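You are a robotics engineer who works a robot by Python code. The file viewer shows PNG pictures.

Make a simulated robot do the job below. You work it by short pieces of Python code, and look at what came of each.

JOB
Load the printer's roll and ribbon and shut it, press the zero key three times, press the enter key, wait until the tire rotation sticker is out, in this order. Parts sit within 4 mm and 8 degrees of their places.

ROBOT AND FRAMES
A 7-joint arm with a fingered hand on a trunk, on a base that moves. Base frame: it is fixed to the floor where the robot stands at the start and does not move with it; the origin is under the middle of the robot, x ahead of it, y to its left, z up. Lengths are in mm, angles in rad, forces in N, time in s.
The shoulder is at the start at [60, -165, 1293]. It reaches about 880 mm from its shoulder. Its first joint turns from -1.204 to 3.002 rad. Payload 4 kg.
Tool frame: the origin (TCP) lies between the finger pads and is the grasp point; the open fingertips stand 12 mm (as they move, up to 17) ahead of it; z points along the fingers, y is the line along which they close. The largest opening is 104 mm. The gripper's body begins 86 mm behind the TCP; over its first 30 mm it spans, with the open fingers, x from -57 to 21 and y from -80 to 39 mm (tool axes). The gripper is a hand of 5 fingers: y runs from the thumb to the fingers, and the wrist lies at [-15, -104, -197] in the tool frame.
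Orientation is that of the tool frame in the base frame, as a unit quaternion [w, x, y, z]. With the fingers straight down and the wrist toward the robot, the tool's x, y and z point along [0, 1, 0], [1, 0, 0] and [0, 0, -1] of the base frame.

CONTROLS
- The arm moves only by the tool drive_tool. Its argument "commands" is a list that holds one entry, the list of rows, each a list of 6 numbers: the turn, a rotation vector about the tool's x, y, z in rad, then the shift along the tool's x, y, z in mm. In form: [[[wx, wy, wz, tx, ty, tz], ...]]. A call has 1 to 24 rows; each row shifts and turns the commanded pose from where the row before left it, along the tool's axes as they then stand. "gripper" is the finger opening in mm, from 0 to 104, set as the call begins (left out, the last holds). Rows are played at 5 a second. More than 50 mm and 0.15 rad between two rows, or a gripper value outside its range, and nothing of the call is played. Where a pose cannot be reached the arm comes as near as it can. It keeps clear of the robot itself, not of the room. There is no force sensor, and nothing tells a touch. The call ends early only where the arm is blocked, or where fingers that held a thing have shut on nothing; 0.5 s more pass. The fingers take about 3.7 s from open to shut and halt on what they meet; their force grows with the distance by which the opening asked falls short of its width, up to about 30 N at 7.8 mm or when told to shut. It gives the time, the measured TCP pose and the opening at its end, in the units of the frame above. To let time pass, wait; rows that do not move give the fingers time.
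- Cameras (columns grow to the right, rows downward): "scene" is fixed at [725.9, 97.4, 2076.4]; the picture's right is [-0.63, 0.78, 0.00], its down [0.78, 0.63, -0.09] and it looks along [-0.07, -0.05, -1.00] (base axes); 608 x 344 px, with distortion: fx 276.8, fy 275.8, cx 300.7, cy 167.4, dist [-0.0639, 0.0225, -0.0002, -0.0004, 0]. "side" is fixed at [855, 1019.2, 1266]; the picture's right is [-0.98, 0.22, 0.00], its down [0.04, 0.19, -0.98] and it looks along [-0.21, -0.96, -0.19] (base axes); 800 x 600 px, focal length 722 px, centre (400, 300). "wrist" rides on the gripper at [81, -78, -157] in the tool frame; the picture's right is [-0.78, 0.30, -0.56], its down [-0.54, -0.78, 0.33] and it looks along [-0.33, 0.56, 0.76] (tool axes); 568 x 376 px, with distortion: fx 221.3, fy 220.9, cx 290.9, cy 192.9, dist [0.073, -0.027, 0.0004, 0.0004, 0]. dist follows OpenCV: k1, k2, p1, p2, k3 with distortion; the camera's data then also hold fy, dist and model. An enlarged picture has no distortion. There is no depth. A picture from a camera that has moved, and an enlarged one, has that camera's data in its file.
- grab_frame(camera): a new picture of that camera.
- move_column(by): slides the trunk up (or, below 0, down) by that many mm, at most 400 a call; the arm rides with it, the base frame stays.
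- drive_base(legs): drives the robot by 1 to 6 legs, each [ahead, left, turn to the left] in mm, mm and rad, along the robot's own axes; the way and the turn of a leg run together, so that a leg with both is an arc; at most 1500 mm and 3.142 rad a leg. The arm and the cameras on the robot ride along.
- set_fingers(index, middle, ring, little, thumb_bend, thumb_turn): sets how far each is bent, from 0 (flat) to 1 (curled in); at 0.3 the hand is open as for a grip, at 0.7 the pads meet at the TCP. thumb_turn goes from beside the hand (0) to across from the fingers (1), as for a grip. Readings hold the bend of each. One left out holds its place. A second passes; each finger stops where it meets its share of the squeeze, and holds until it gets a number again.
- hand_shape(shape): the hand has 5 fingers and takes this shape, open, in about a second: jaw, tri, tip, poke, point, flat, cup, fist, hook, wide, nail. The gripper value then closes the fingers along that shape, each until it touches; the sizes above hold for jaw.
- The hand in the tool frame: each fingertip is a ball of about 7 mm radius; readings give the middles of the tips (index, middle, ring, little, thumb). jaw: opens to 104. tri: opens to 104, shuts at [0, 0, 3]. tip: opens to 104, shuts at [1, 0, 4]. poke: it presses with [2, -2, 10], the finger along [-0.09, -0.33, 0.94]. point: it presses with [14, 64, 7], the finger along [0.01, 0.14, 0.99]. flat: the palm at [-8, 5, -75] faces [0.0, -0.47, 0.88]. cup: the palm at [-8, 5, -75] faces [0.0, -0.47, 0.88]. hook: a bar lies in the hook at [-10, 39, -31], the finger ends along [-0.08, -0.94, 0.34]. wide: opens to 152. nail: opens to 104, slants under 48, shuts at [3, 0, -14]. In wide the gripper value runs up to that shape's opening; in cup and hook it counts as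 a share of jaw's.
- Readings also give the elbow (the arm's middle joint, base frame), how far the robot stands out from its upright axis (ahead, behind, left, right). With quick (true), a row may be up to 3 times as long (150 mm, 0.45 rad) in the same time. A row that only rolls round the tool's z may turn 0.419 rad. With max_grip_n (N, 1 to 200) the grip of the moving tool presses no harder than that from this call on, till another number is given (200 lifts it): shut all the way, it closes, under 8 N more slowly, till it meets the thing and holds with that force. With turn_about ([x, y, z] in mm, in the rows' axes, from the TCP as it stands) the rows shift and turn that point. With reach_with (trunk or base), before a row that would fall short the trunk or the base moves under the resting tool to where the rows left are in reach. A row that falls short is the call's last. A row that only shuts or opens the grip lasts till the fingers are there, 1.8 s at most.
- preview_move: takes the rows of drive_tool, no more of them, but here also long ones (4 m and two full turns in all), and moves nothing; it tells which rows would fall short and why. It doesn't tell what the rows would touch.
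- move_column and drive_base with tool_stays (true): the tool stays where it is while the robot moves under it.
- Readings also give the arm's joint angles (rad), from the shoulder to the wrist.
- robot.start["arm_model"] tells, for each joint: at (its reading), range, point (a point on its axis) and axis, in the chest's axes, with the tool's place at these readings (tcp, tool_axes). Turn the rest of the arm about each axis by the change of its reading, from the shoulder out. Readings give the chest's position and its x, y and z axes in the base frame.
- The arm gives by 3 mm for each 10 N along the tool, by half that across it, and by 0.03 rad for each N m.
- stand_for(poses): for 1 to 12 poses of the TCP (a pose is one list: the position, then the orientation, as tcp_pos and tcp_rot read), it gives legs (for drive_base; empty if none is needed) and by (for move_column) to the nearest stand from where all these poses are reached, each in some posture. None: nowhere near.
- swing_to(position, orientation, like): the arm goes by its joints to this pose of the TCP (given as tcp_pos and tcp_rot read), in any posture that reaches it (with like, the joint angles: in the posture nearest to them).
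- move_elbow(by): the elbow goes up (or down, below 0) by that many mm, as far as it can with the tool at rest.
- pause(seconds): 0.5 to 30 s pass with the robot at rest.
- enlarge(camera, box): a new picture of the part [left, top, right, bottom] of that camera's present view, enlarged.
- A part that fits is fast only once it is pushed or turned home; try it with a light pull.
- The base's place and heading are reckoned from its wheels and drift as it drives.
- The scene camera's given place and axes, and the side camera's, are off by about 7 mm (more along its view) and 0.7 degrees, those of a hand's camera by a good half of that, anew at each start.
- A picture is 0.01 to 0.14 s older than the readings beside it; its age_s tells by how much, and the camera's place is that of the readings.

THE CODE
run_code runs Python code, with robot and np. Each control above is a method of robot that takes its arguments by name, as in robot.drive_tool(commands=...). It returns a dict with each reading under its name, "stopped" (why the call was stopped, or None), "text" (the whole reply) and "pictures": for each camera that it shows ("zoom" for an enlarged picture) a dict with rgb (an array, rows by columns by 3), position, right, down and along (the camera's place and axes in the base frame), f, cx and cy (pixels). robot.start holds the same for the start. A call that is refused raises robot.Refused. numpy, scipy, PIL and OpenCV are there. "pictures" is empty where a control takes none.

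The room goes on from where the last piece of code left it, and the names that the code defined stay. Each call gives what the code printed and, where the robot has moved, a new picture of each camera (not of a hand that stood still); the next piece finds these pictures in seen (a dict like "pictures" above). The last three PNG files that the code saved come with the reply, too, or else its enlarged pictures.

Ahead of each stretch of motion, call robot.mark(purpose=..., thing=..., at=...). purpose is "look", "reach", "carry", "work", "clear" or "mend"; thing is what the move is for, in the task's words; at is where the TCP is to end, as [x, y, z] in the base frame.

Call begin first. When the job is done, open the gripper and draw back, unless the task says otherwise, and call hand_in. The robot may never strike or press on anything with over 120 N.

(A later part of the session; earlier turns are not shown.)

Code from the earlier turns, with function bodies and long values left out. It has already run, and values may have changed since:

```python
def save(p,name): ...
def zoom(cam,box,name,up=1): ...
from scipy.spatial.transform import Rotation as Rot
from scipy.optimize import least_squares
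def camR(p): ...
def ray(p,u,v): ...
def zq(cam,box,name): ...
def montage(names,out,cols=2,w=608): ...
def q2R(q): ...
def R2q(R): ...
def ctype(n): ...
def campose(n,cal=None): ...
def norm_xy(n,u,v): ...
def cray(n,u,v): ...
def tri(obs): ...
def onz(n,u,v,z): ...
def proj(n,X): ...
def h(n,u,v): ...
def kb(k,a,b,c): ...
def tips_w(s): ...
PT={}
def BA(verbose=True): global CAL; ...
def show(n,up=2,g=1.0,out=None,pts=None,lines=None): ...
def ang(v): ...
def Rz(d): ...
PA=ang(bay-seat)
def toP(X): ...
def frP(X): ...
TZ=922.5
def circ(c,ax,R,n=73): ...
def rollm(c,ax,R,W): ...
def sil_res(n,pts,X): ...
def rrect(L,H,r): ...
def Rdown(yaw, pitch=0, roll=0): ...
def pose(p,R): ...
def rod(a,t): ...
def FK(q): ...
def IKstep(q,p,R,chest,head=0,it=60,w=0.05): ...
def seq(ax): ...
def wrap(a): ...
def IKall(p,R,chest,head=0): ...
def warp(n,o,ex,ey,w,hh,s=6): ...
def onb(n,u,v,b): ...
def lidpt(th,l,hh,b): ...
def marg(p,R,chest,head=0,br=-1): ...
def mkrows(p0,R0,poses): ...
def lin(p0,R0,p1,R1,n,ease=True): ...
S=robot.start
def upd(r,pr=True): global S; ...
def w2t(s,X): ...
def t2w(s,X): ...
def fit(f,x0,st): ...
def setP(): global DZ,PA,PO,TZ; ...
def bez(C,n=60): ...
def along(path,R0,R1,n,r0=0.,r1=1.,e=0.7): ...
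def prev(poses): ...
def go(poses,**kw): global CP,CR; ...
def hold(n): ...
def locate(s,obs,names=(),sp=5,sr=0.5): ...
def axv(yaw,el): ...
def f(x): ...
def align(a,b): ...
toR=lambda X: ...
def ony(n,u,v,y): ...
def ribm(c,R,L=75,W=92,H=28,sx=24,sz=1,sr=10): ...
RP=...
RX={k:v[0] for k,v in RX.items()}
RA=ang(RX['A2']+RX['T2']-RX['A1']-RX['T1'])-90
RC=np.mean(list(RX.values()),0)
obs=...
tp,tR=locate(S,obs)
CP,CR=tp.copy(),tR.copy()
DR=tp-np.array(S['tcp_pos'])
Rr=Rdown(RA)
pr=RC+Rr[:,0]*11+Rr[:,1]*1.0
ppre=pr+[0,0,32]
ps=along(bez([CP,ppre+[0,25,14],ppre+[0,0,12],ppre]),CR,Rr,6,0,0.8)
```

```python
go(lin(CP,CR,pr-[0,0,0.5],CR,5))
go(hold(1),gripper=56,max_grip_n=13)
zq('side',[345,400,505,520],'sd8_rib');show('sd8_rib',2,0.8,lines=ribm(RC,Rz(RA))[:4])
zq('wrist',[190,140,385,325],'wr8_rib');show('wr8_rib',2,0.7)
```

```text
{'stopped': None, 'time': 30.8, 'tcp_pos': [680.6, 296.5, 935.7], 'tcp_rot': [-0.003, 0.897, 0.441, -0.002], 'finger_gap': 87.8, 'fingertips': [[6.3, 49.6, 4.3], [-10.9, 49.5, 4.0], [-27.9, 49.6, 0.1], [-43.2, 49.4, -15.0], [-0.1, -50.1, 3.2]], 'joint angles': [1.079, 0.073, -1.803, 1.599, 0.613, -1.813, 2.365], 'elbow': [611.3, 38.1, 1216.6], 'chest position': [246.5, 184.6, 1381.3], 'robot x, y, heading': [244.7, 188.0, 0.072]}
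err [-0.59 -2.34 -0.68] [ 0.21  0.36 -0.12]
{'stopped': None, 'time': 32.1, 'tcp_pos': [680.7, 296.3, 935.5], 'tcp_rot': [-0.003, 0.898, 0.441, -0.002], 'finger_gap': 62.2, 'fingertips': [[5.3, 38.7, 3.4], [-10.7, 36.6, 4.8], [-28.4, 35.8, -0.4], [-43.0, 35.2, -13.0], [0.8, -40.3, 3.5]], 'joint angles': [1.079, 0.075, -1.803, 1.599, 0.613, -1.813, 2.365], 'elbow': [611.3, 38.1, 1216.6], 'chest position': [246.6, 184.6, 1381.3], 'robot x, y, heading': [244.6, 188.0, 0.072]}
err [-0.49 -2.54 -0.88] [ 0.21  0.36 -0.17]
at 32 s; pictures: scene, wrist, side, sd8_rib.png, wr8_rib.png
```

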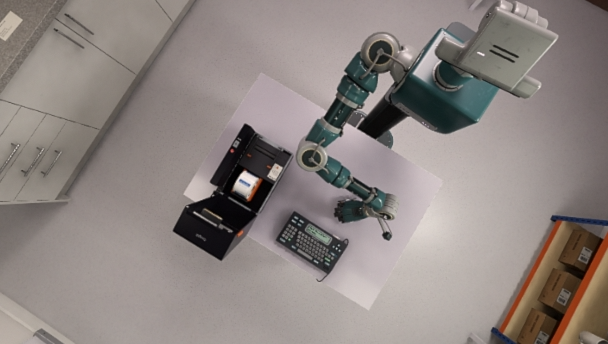

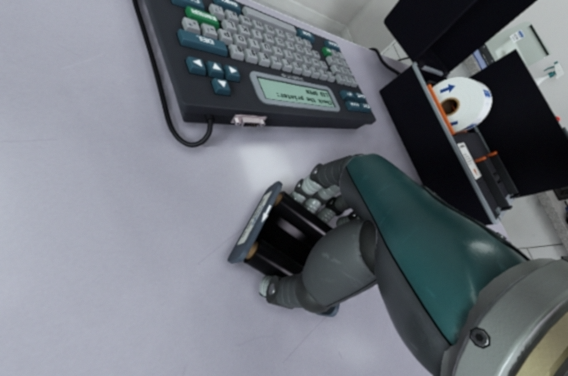

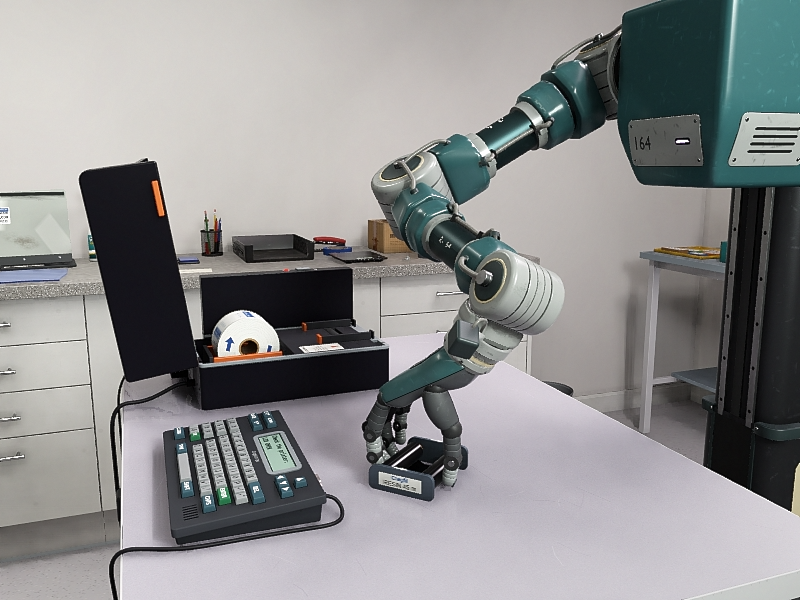

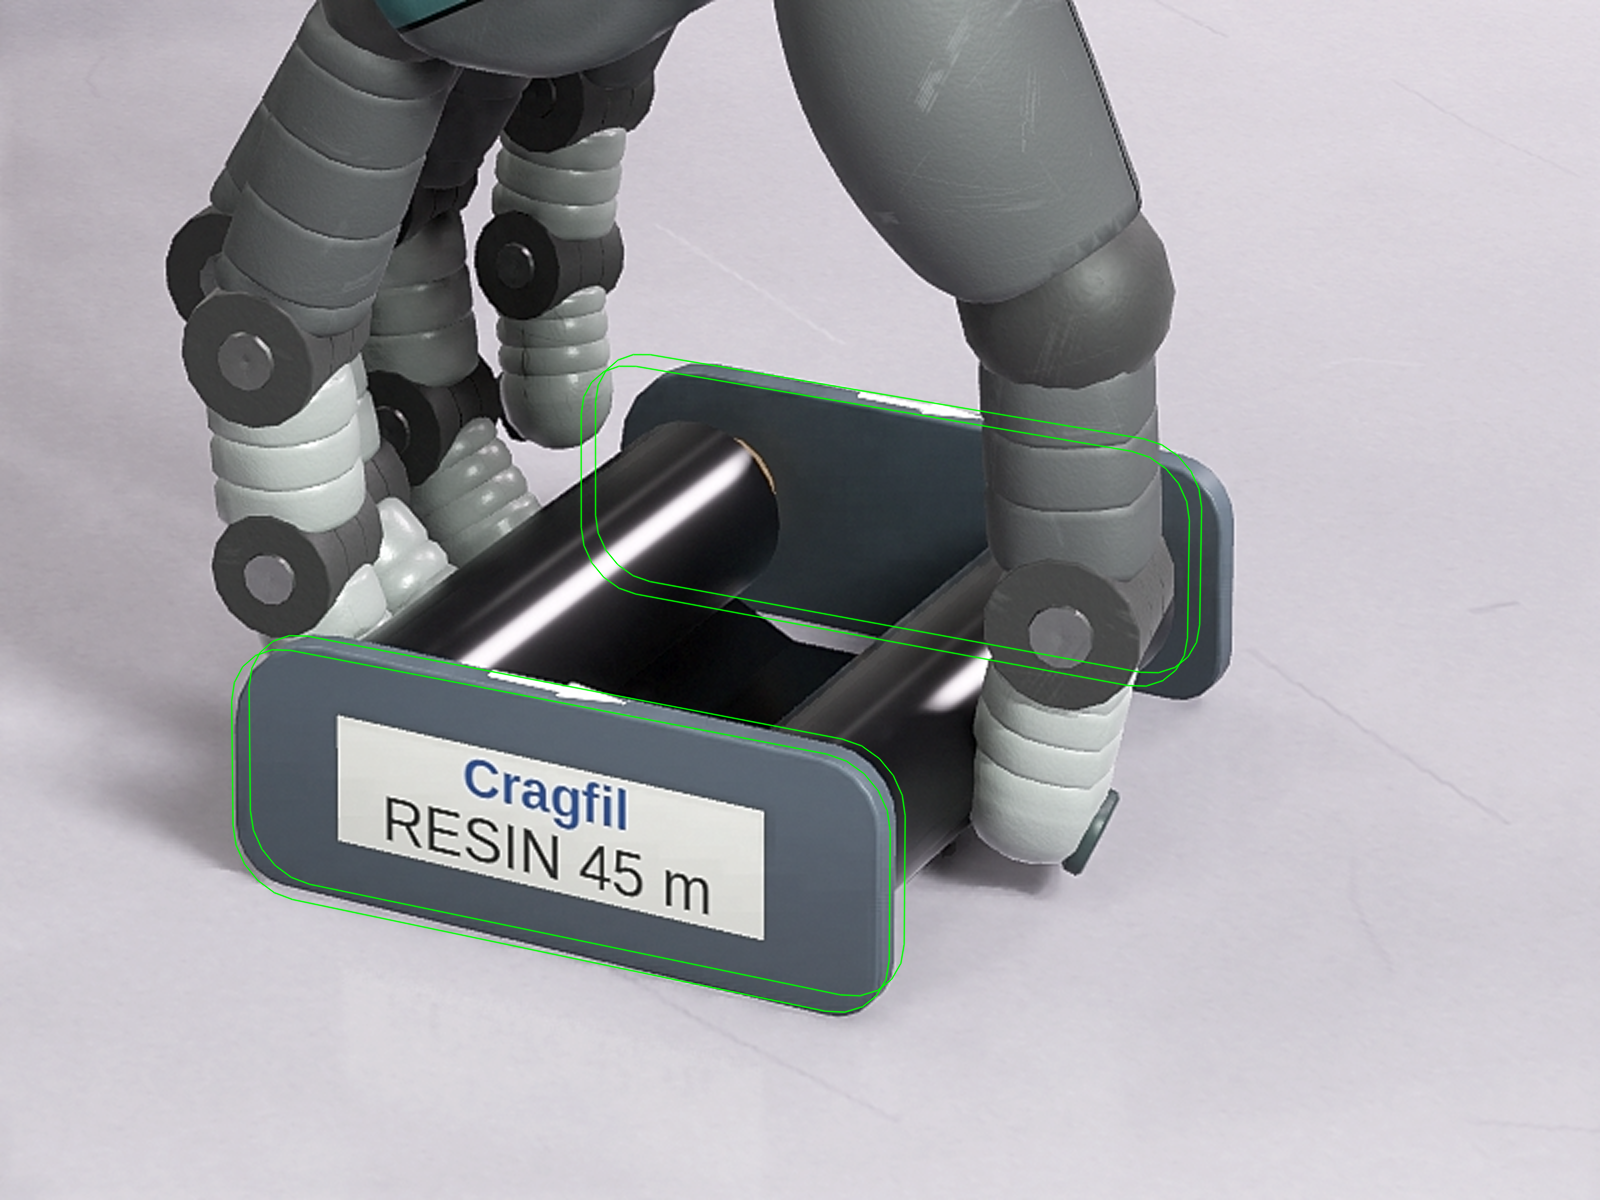

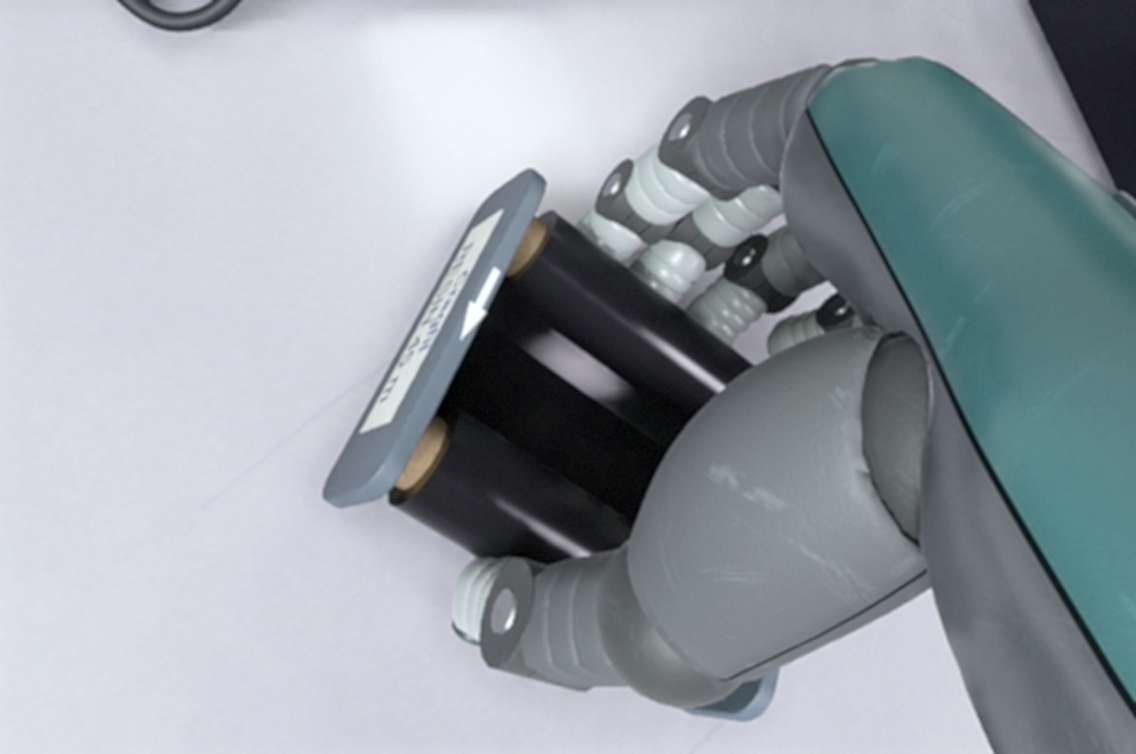

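```python
Rs=Rdown(PA+3);pseat=frP([0,0,DZ+15.5])+Rs[:,0]*11.5+Rs[:,1]*1.5
robot.mark(purpose='carry',thing='ribbon',at=(pseat-DR).tolist())
go(along(bez([CP,CP+[0,0,30],CP+[0,-15,55]]),CR,Rz(3)@CR,5,0.3,1))
zq('wrist',[190,140,385,325],'wr9_rib');show('wr9_rib',2,0.7)
```

```text
{'stopped': None, 'time': 33.6, 'tcp_pos': [679.7, 281.3, 991.7], 'tcp_rot': [-0.005, 0.887, 0.462, 0.0], 'finger_gap': 62.8, 'fingertips': [[5.8, 36.7, 3.4], [-10.7, 36.6, 4.8], [-28.4, 35.8, -0.4], [-42.1, 34.8, -12.6], [-0.4, -40.7, 3.3]], 'joint angles': [1.173, 0.148, -1.759, 1.778, 0.679, -1.887, 2.342], 'elbow': [628.2, 16.2, 1243.2], 'chest position': [246.6, 184.3, 1381.2], 'robot x, y, heading': [244.6, 188.0, 0.072]}
err [-1.49 -2.54  0.32] [ 0.51  0.27 -0.46]
at 34 s; pictures: scene, wrist, side, wr9_rib.png
```

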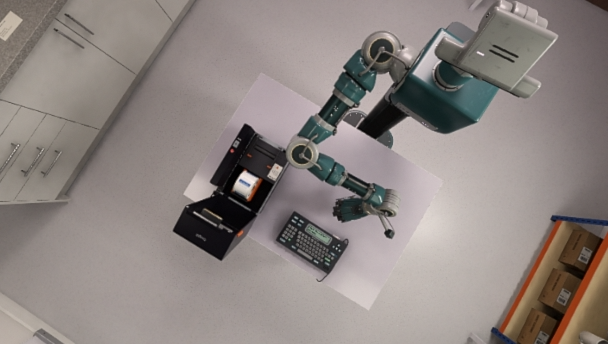

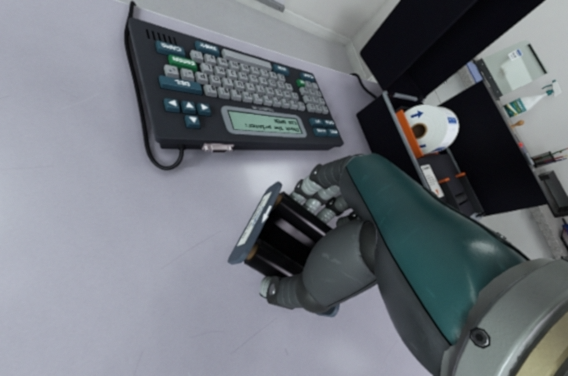

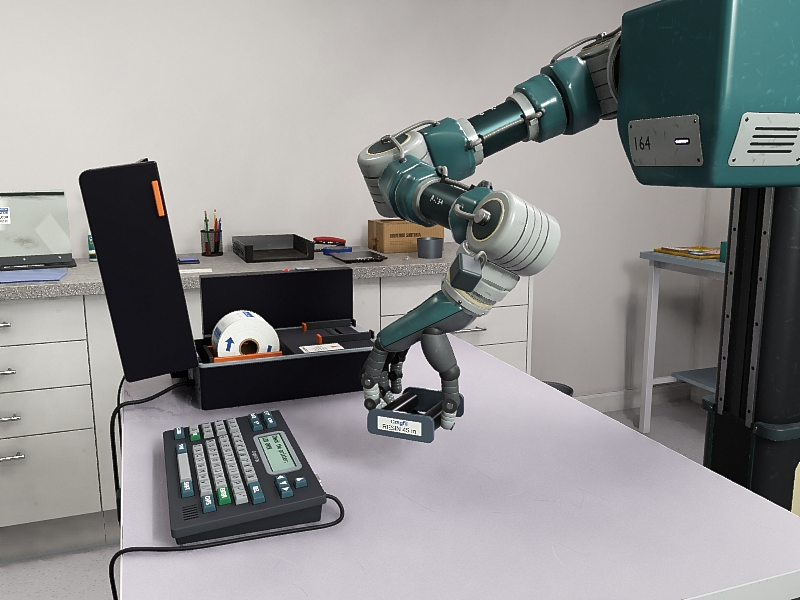

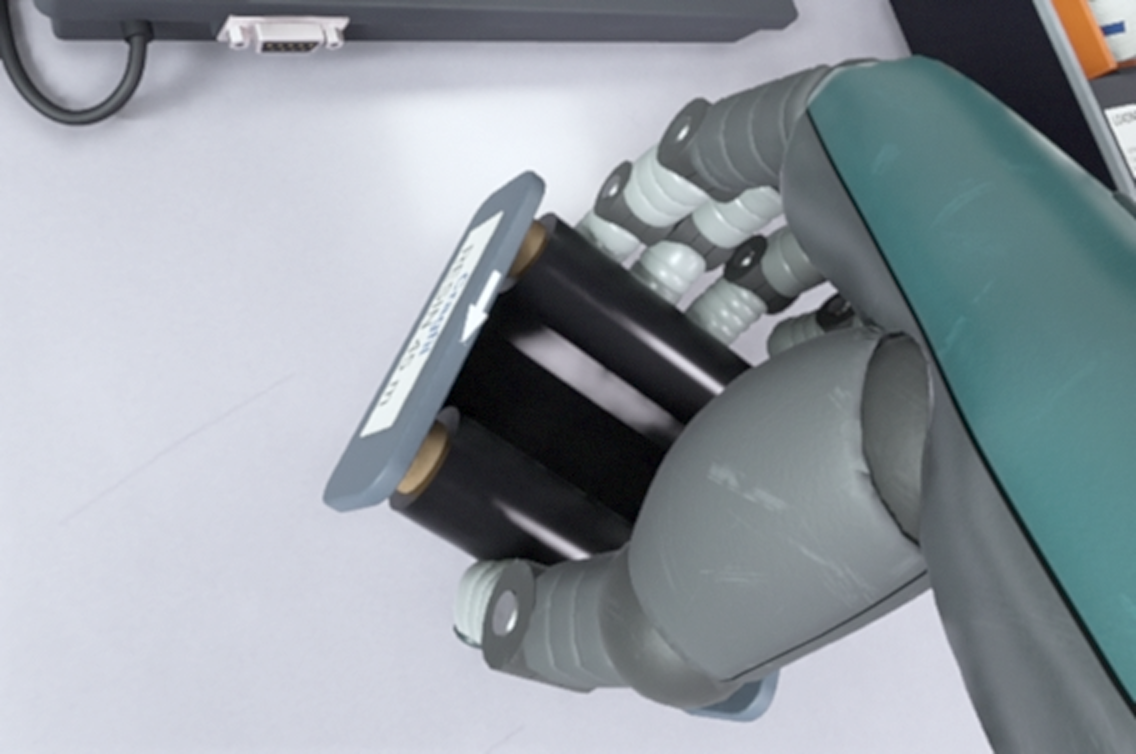

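```python
pp=pseat+[0,0,24]
ps=along(bez([CP,CP+[0,-90,80],pp+[-10,90,45],pp]),CR,Rs,15,0,0.8,e=0.75)
print([(toP(p).round()) for p,R in ps[6:]])
if prev(ps): go(ps)
L=ribm(frP([0,0,DZ+14+24]),Rz(PA))[:4]
zq('side',[280,280,400,370],'sd10_rib');show('sd10_rib',2,0.6,lines=L)
zq('scene',[238,133,294,175],'sc10_rib');show('sc10_rib',2,0.6,lines=L)
zq('wrist',[150,140,385,335],'wr10_rib');show('wr10_rib',2,0.6)
```

```text
[array([  19.,  229., 1055.]), array([  15.,  192., 1058.]), array([  12.,  155., 1058.]), array([   9.,  120., 1056.]), array([   6.,   88., 1052.]), array([   4.,   60., 1046.]), array([   3.,   38., 1040.]), array([   1.,   21., 1033.]), array([   1.,   12., 1029.])]
max step 37.2 0.094
every row is in reach
fingertips at the last pose, as now bent (base frame): [[739.0, -92.0, 1023.0], [742.0, -109.0, 1023.0], [745.0, -125.0, 1027.0], [747.0, -139.0, 1040.0], [664.0, -114.0, 1024.0]]
{'stopped': None, 'time': 37.1, 'tcp_pos': [704.3, -107.3, 1025.6], 'tcp_rot': [-0.001, 0.627, 0.779, 0.0], 'finger_gap': 61.5, 'fingertips': [[5.8, 36.7, 3.4], [-10.7, 36.6, 4.8], [-26.8, 36.2, -0.3], [-41.4, 35.5, -12.9], [-0.2, -39.8, 3.1]], 'joint angles': [1.491, 1.522, -2.012, 2.091, 0.768, -0.604, 0.843], 'elbow': [375.6, -311.7, 1367.9], 'chest position': [245.7, 180.9, 1380.0], 'robot x, y, heading': [244.6, 188.0, 0.072]}
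err [-1.8  -3.6  -3.26] [ 0.07  0.09 -0.12]
at 37 s; pictures: scene, wrist, side, sd10_rib.png, sc10_rib.png, wr10_rib.png
```

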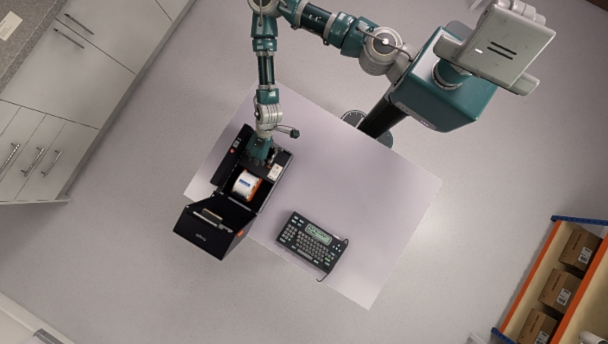

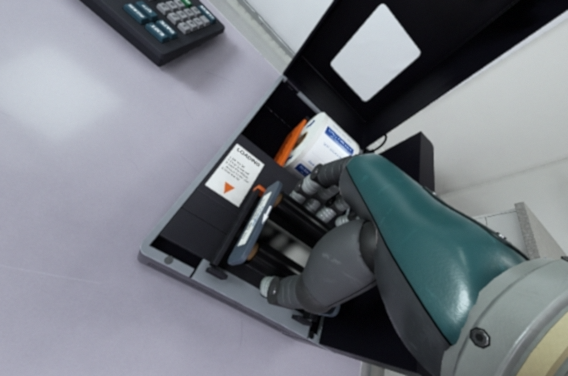

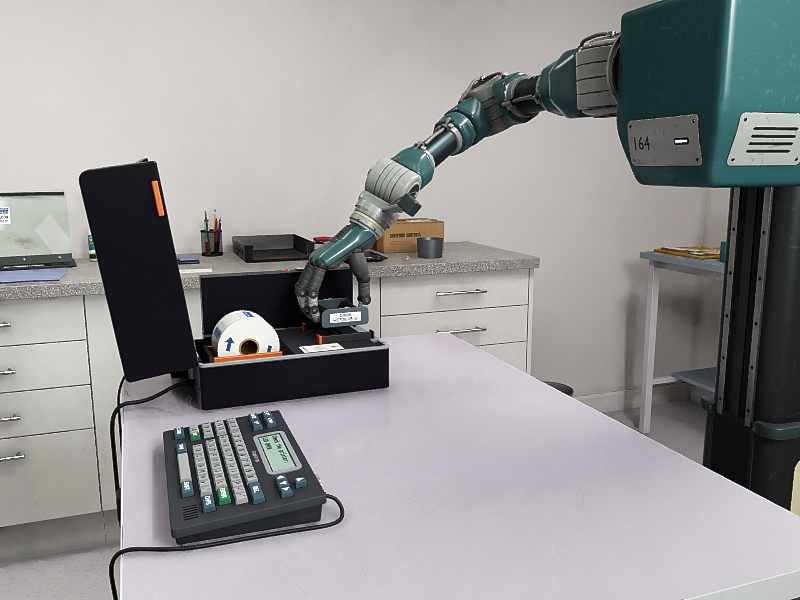

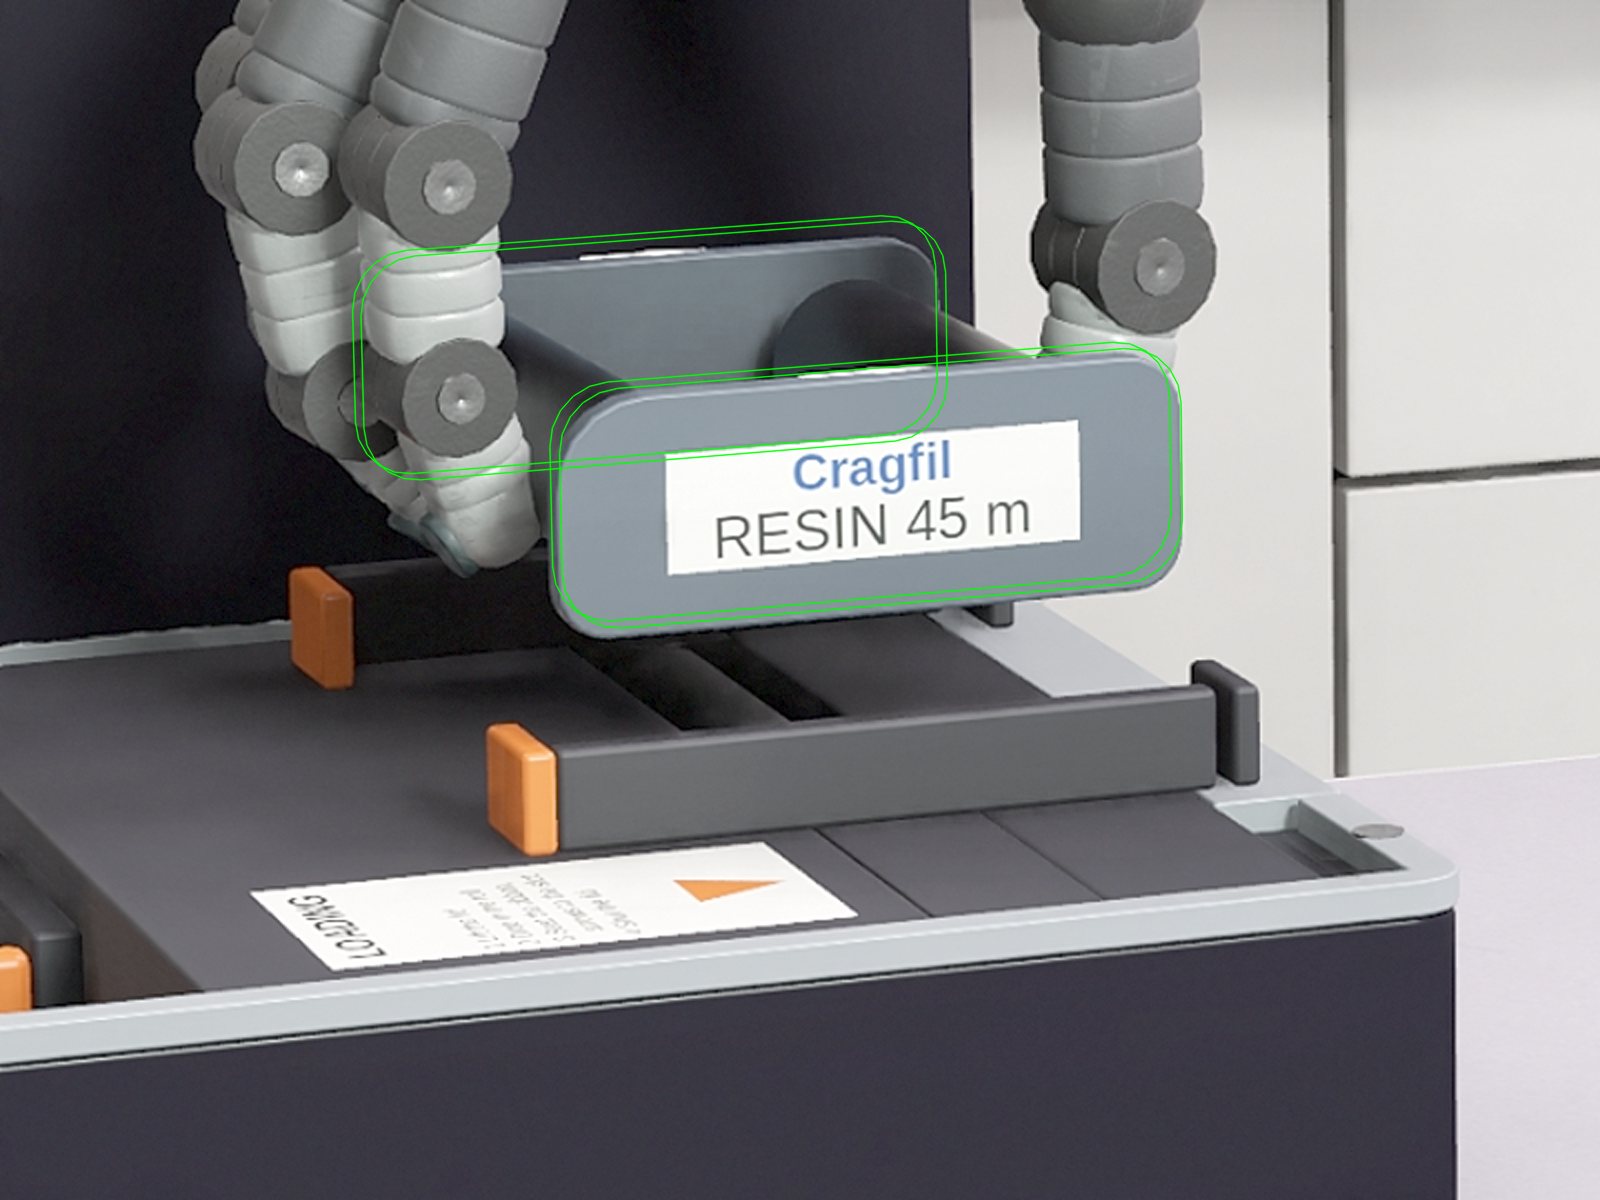

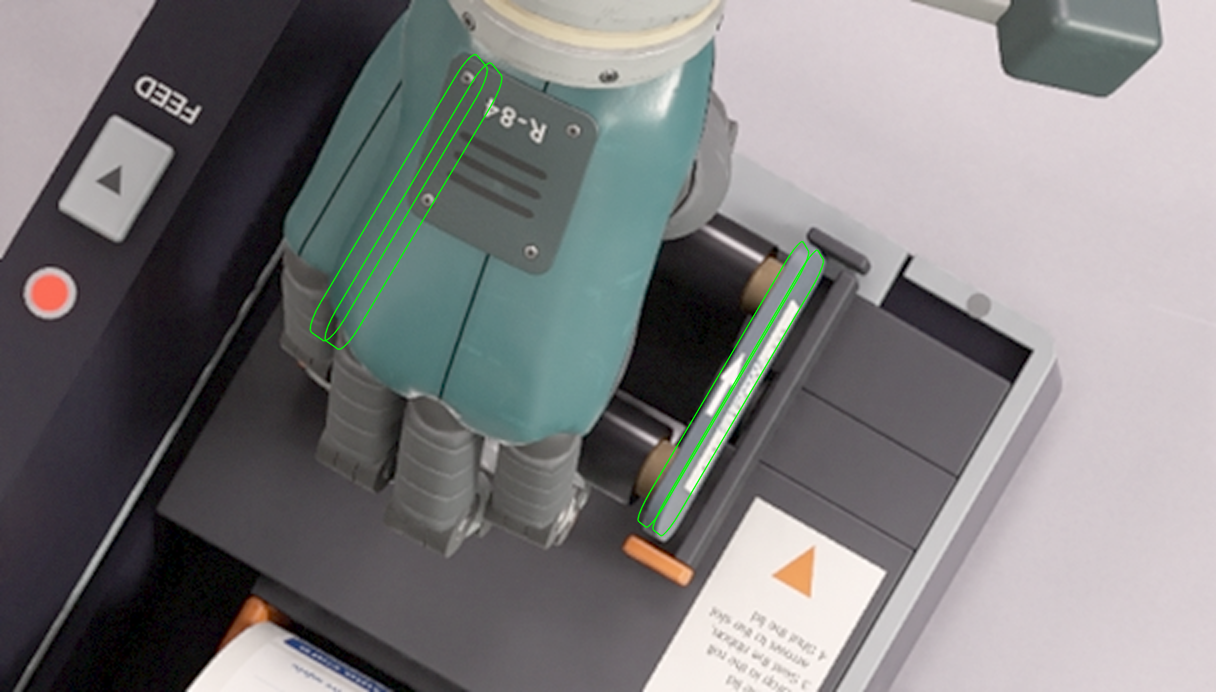

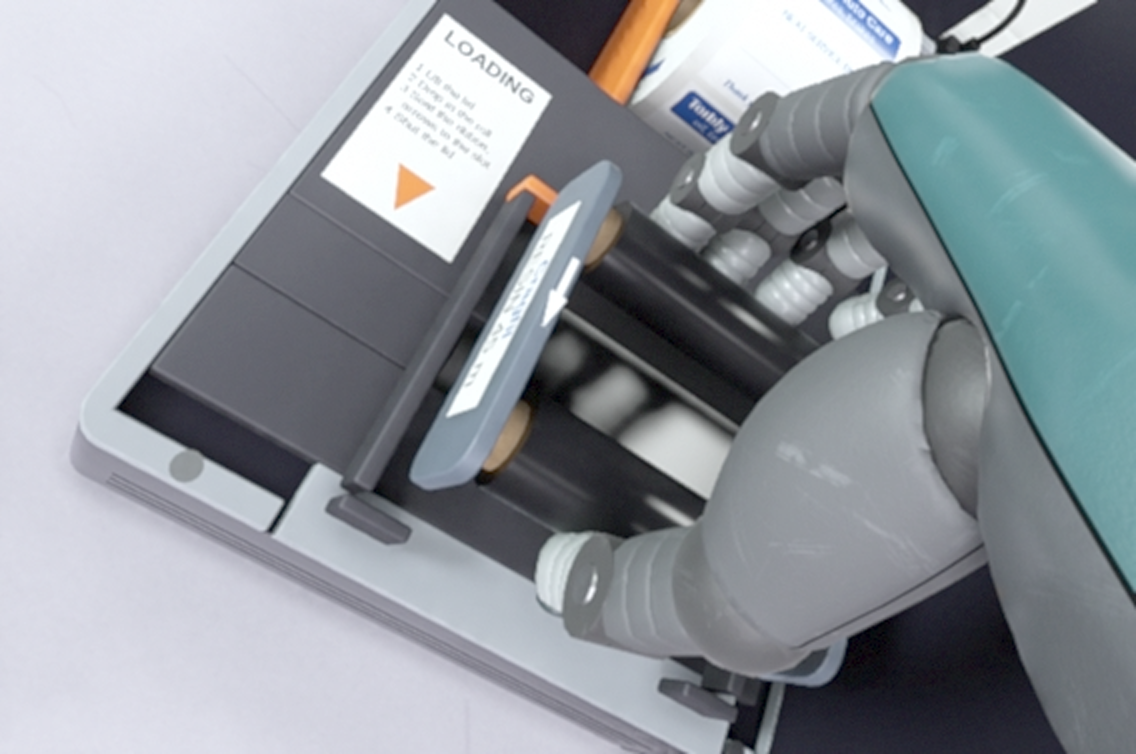

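```python
obs=[(h('wr10_rib',*p),PT[k]) for k,p in {'lab1':(450,263),'lab2':(321,175),'lab3':(446,14),'lab4':(551,95),'dot':(186,465)}.items()]
tp,tR=locate(S,obs);print(tp-CP)
MP={'A2':[-8.1,44,14.7],'T2':[8.1,44,14.6],'A1':[-8.1,-44,14.7],'T1':[8.1,-44,14.6]}
ob=[('A2',h('sc10_rib',745,353)),('A2',h('sd10_rib',933,369)),('A2',h('wr10_rib',543,327)),('T2',h('sc10_rib',709,414)),('T2',h('sd10_rib',799,377)),('T2',h('wr10_rib',577,260)),('A1',h('sd10_rib',707,250)),('T1',h('sd10_rib',580,258))]
def fitrib(ob,z0):
    def f(x):
        R=Rot.from_rotvec(np.radians(x[3:])).as_matrix()
        return np.r_[np.concatenate([proj(o[0],frP(x[:3]+R@MP[k]))[0]-o[1:] for k,o in ob]),x[4]*3]
    so=least_squares(f,[0,0,z0,0,0,0]);print(so.x,so.x[2]-DZ-14,so.fun);return so.x
x=fitrib(ob,DZ+36)
D=Rz(PA)@Rot.from_rotvec(np.radians(x[3:])).as_matrix()@Rz(PA).T
assert np.abs(x[:2]).max()<3 and np.abs(x[3:]).max()<2.5
R1=D.T@CR;p1=frP([0,0,DZ+14-0.4])+D.T@(CP-frP(x[:3]))
go(along(bez([CP,p1+[0,0,16],p1+[0,0,10],p1]),CR,R1,6,0,0.4))
L=ribm(frP([0,0,DZ+14]),Rz(PA))[:4]
zq('side',[280,280,400,370],'sd11_rib');show('sd11_rib',2,0.6,lines=L)
zq('scene',[238,133,294,175],'sc11_rib');show('sc11_rib',2,0.6,lines=L)
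zq('wrist',[150,140,385,335],'wr11_rib');show('wr11_rib',2,0.6)
```

```text
true-read [ 4.32  3.37  0.62 -0.    0.08  0.31] res [0.25 0.06 0.26 0.23 0.15]
[ 2.52 -0.23 -2.64]
[   0.7     0.42 1025.19    0.89   -0.17    0.48] 21.833459232487712 [-0.94  0.07 -0.03 -0.96 -0.57  0.21 -0.55  0.1   0.05  0.66 -0.76 -0.22 -0.21 -0.47  0.31  0.47 -0.51]
{'stopped': None, 'time': 38.8, 'tcp_pos': [705.1, -105.5, 1005.3], 'tcp_rot': [0.001, 0.63, 0.776, -0.004], 'finger_gap': 61.5, 'fingertips': [[5.8, 36.7, 3.4], [-10.7, 36.6, 4.8], [-26.8, 36.2, -0.3], [-41.4, 35.5, -12.9], [-0.2, -39.8, 3.1]], 'joint angles': [1.438, 1.48, -2.025, 2.063, 0.654, -0.585, 0.953], 'elbow': [387.4, -307.0, 1364.9], 'chest position': [245.8, 181.0, 1380.0], 'robot x, y, heading': [244.7, 188.0, 0.072]}
err [-0.47 -1.35 -1.15] [ 0.48  0.18 -0.12]
at 39 s; pictures: scene, wrist, side, sd11_rib.png, sc11_rib.png, wr11_rib.png
```

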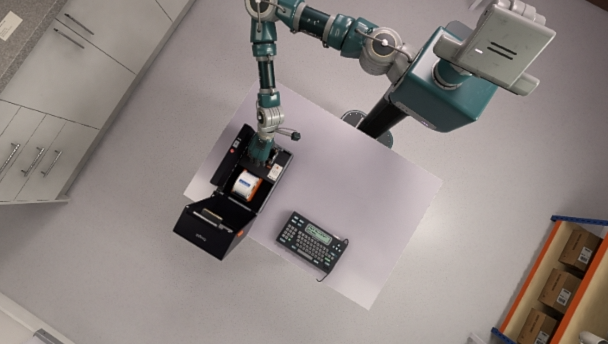

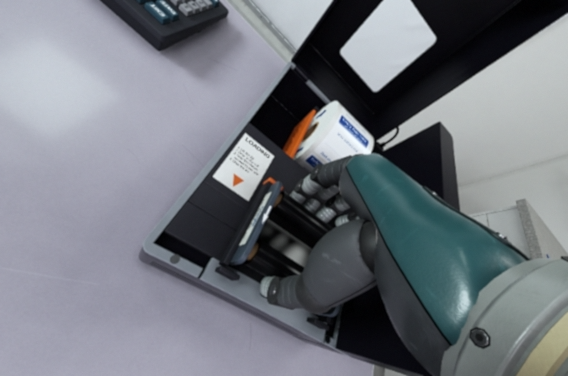

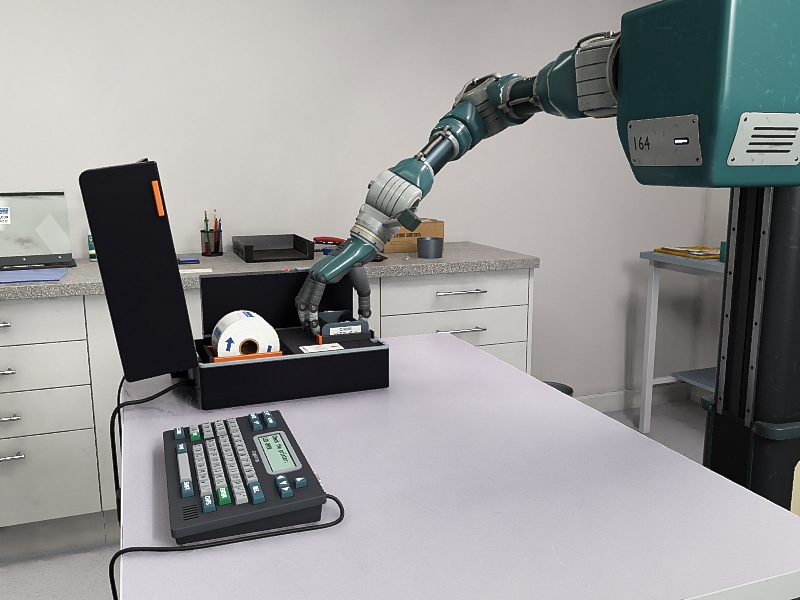

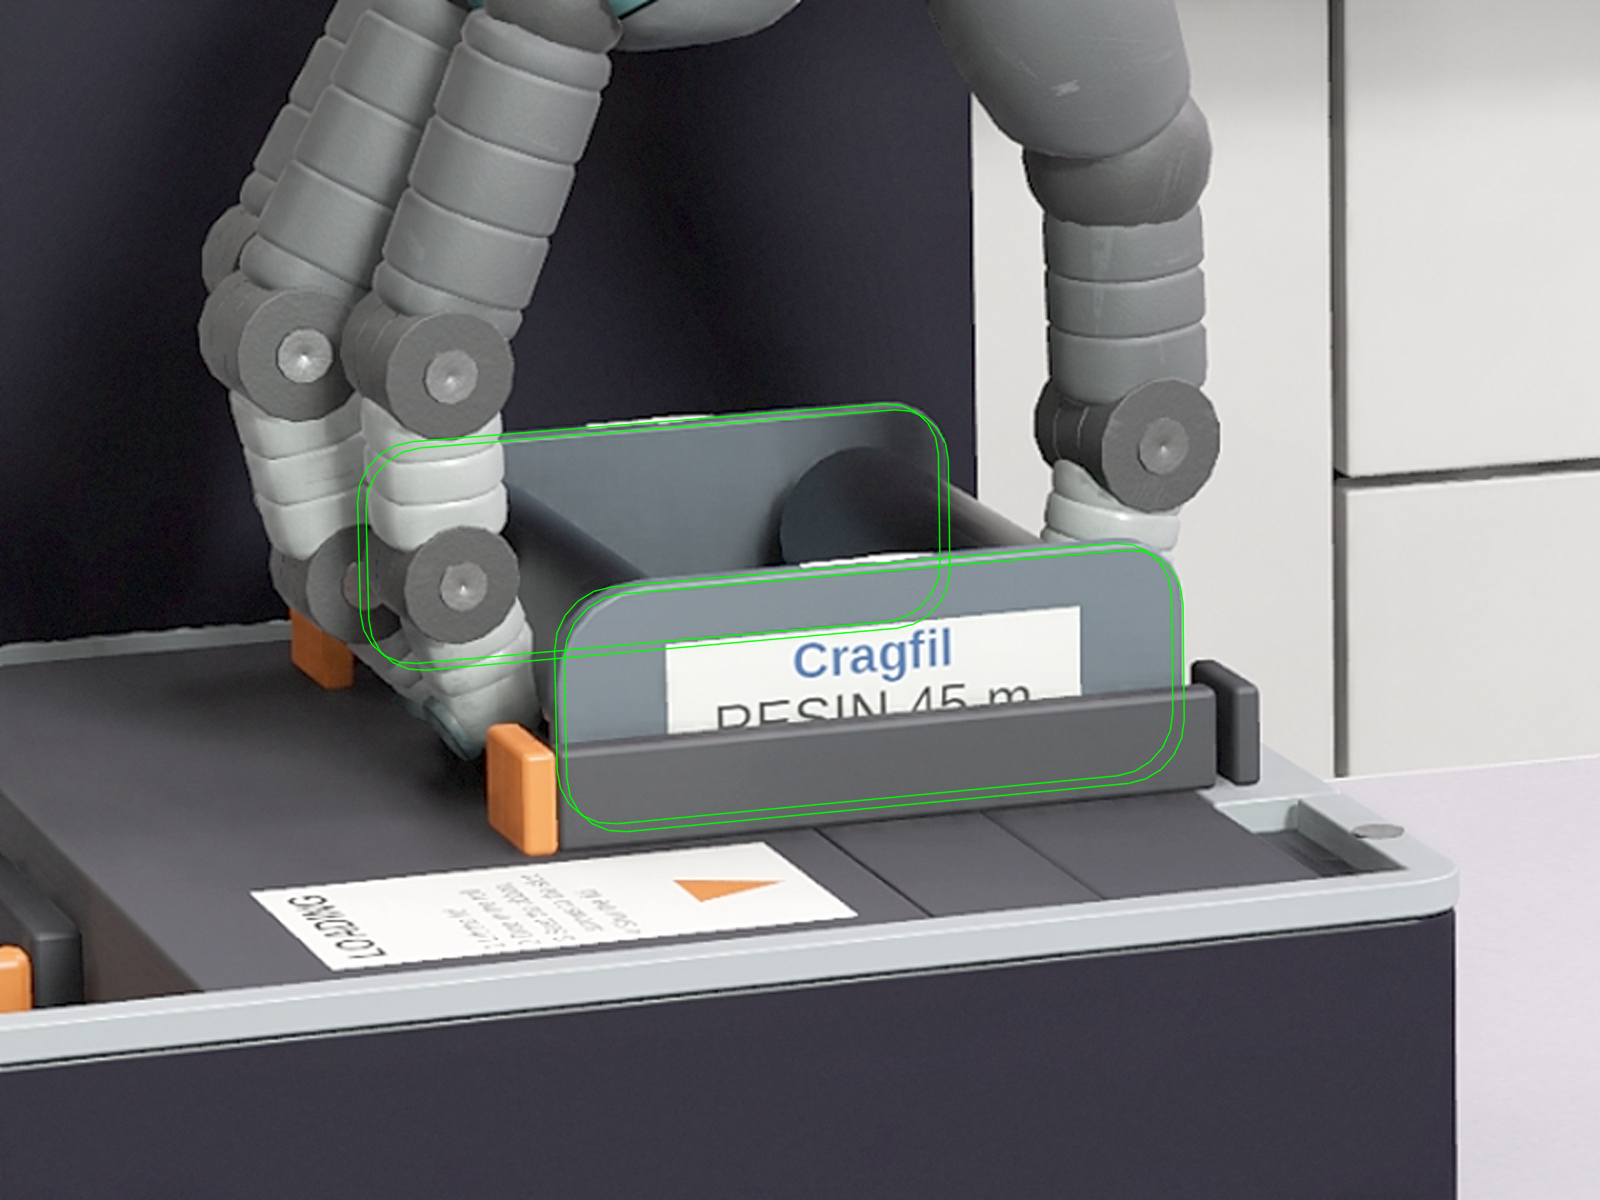

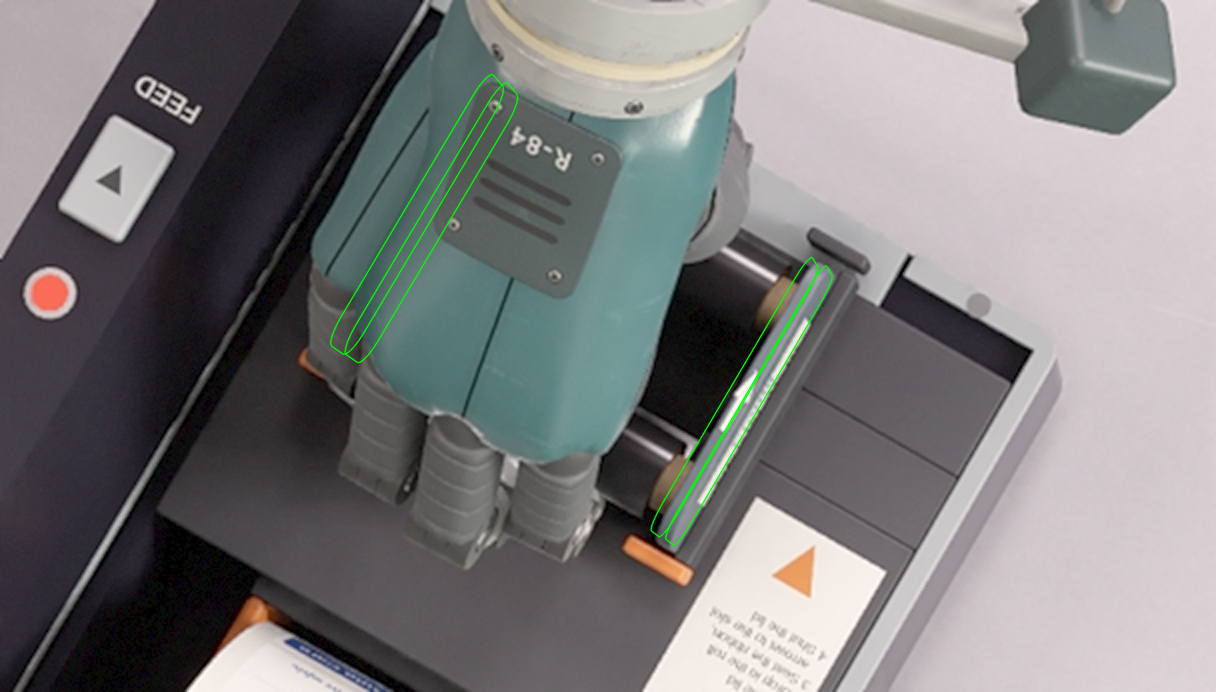

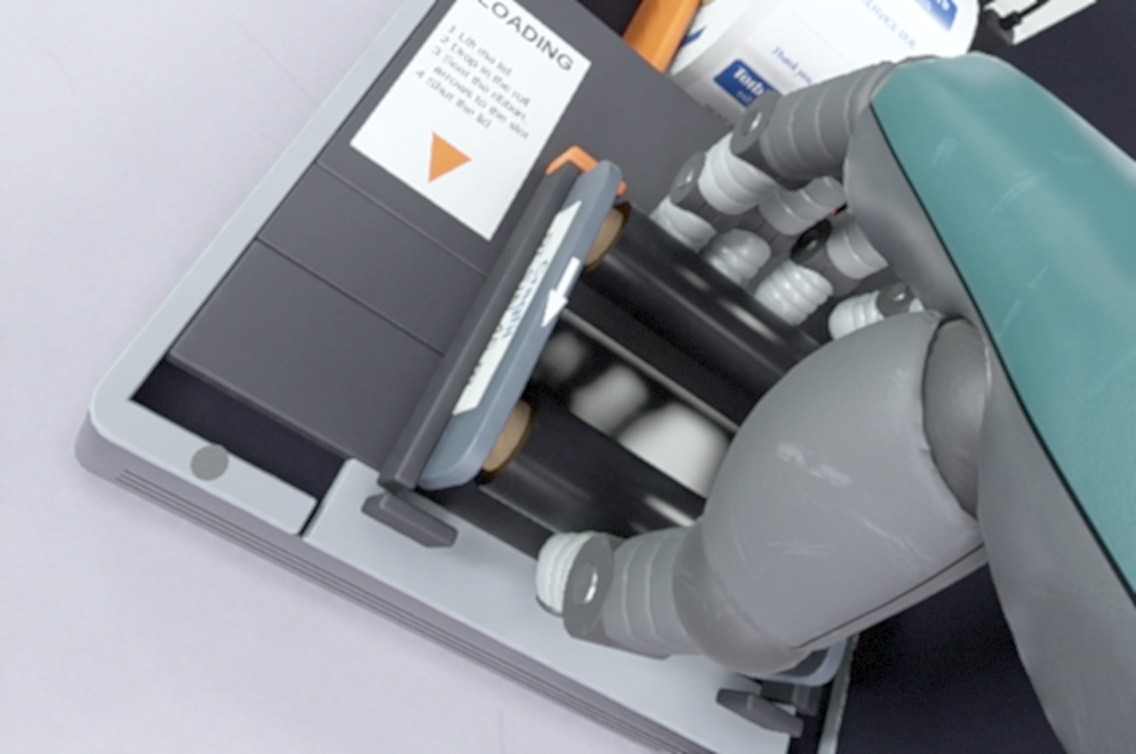

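```python
ob=[('A2',h('sc11_rib',759,370)),('A2',h('sd11_rib',934,554)),('T2',h('sc11_rib',723,430)),('T2',h('sd11_rib',800,566)),('A1',h('sd11_rib',714,417)),('T1',h('sd11_rib',586,426))]
x=fitrib(ob,DZ+15)
robot.mark(purpose='work',thing='ribbon',at=(CP-[0,0,2]).tolist())
go(lin(CP,CR,CP+Rz(PA)@[-x[0]*.7,-x[1]*.8,DZ+14-x[2]-1.3],CR,2))
zq('side',[280,280,400,370],'sd12_rib');show('sd12_rib',2,0.6,lines=L)
zq('wrist',[150,140,385,335],'wr12_rib');show('wr12_rib',2,0.6)
```

```text
[   1.02    1.8  1003.9     0.31   -0.07    0.09] 0.5368677956390684 [-0.81  0.6   0.29 -0.08 -0.26  0.41  0.37  0.06 -0.49 -0.44  0.55  0.44 -0.2 ]
{'stopped': None, 'time': 39.4, 'tcp_pos': [704.8, -107.7, 1004.7], 'tcp_rot': [0.001, 0.63, 0.776, -0.004], 'finger_gap': 62.2, 'fingertips': [[7.5, 37.0, 4.3], [-10.7, 36.6, 4.8], [-26.8, 36.2, -0.3], [-41.4, 35.5, -12.9], [0.5, -41.2, 2.8]], 'joint angles': [1.435, 1.482, -2.026, 2.059, 0.653, -0.579, 0.953], 'elbow': [386.0, -312.0, 1364.8], 'chest position': [245.7, 181.0, 1380.0], 'robot x, y, heading': [244.6, 188.0, 0.072]}
err [-0.3  -2.01  0.08] [ 0.48  0.18 -0.12]
at 39 s; pictures: scene, wrist, side, sd12_rib.png, wr12_rib.png
```

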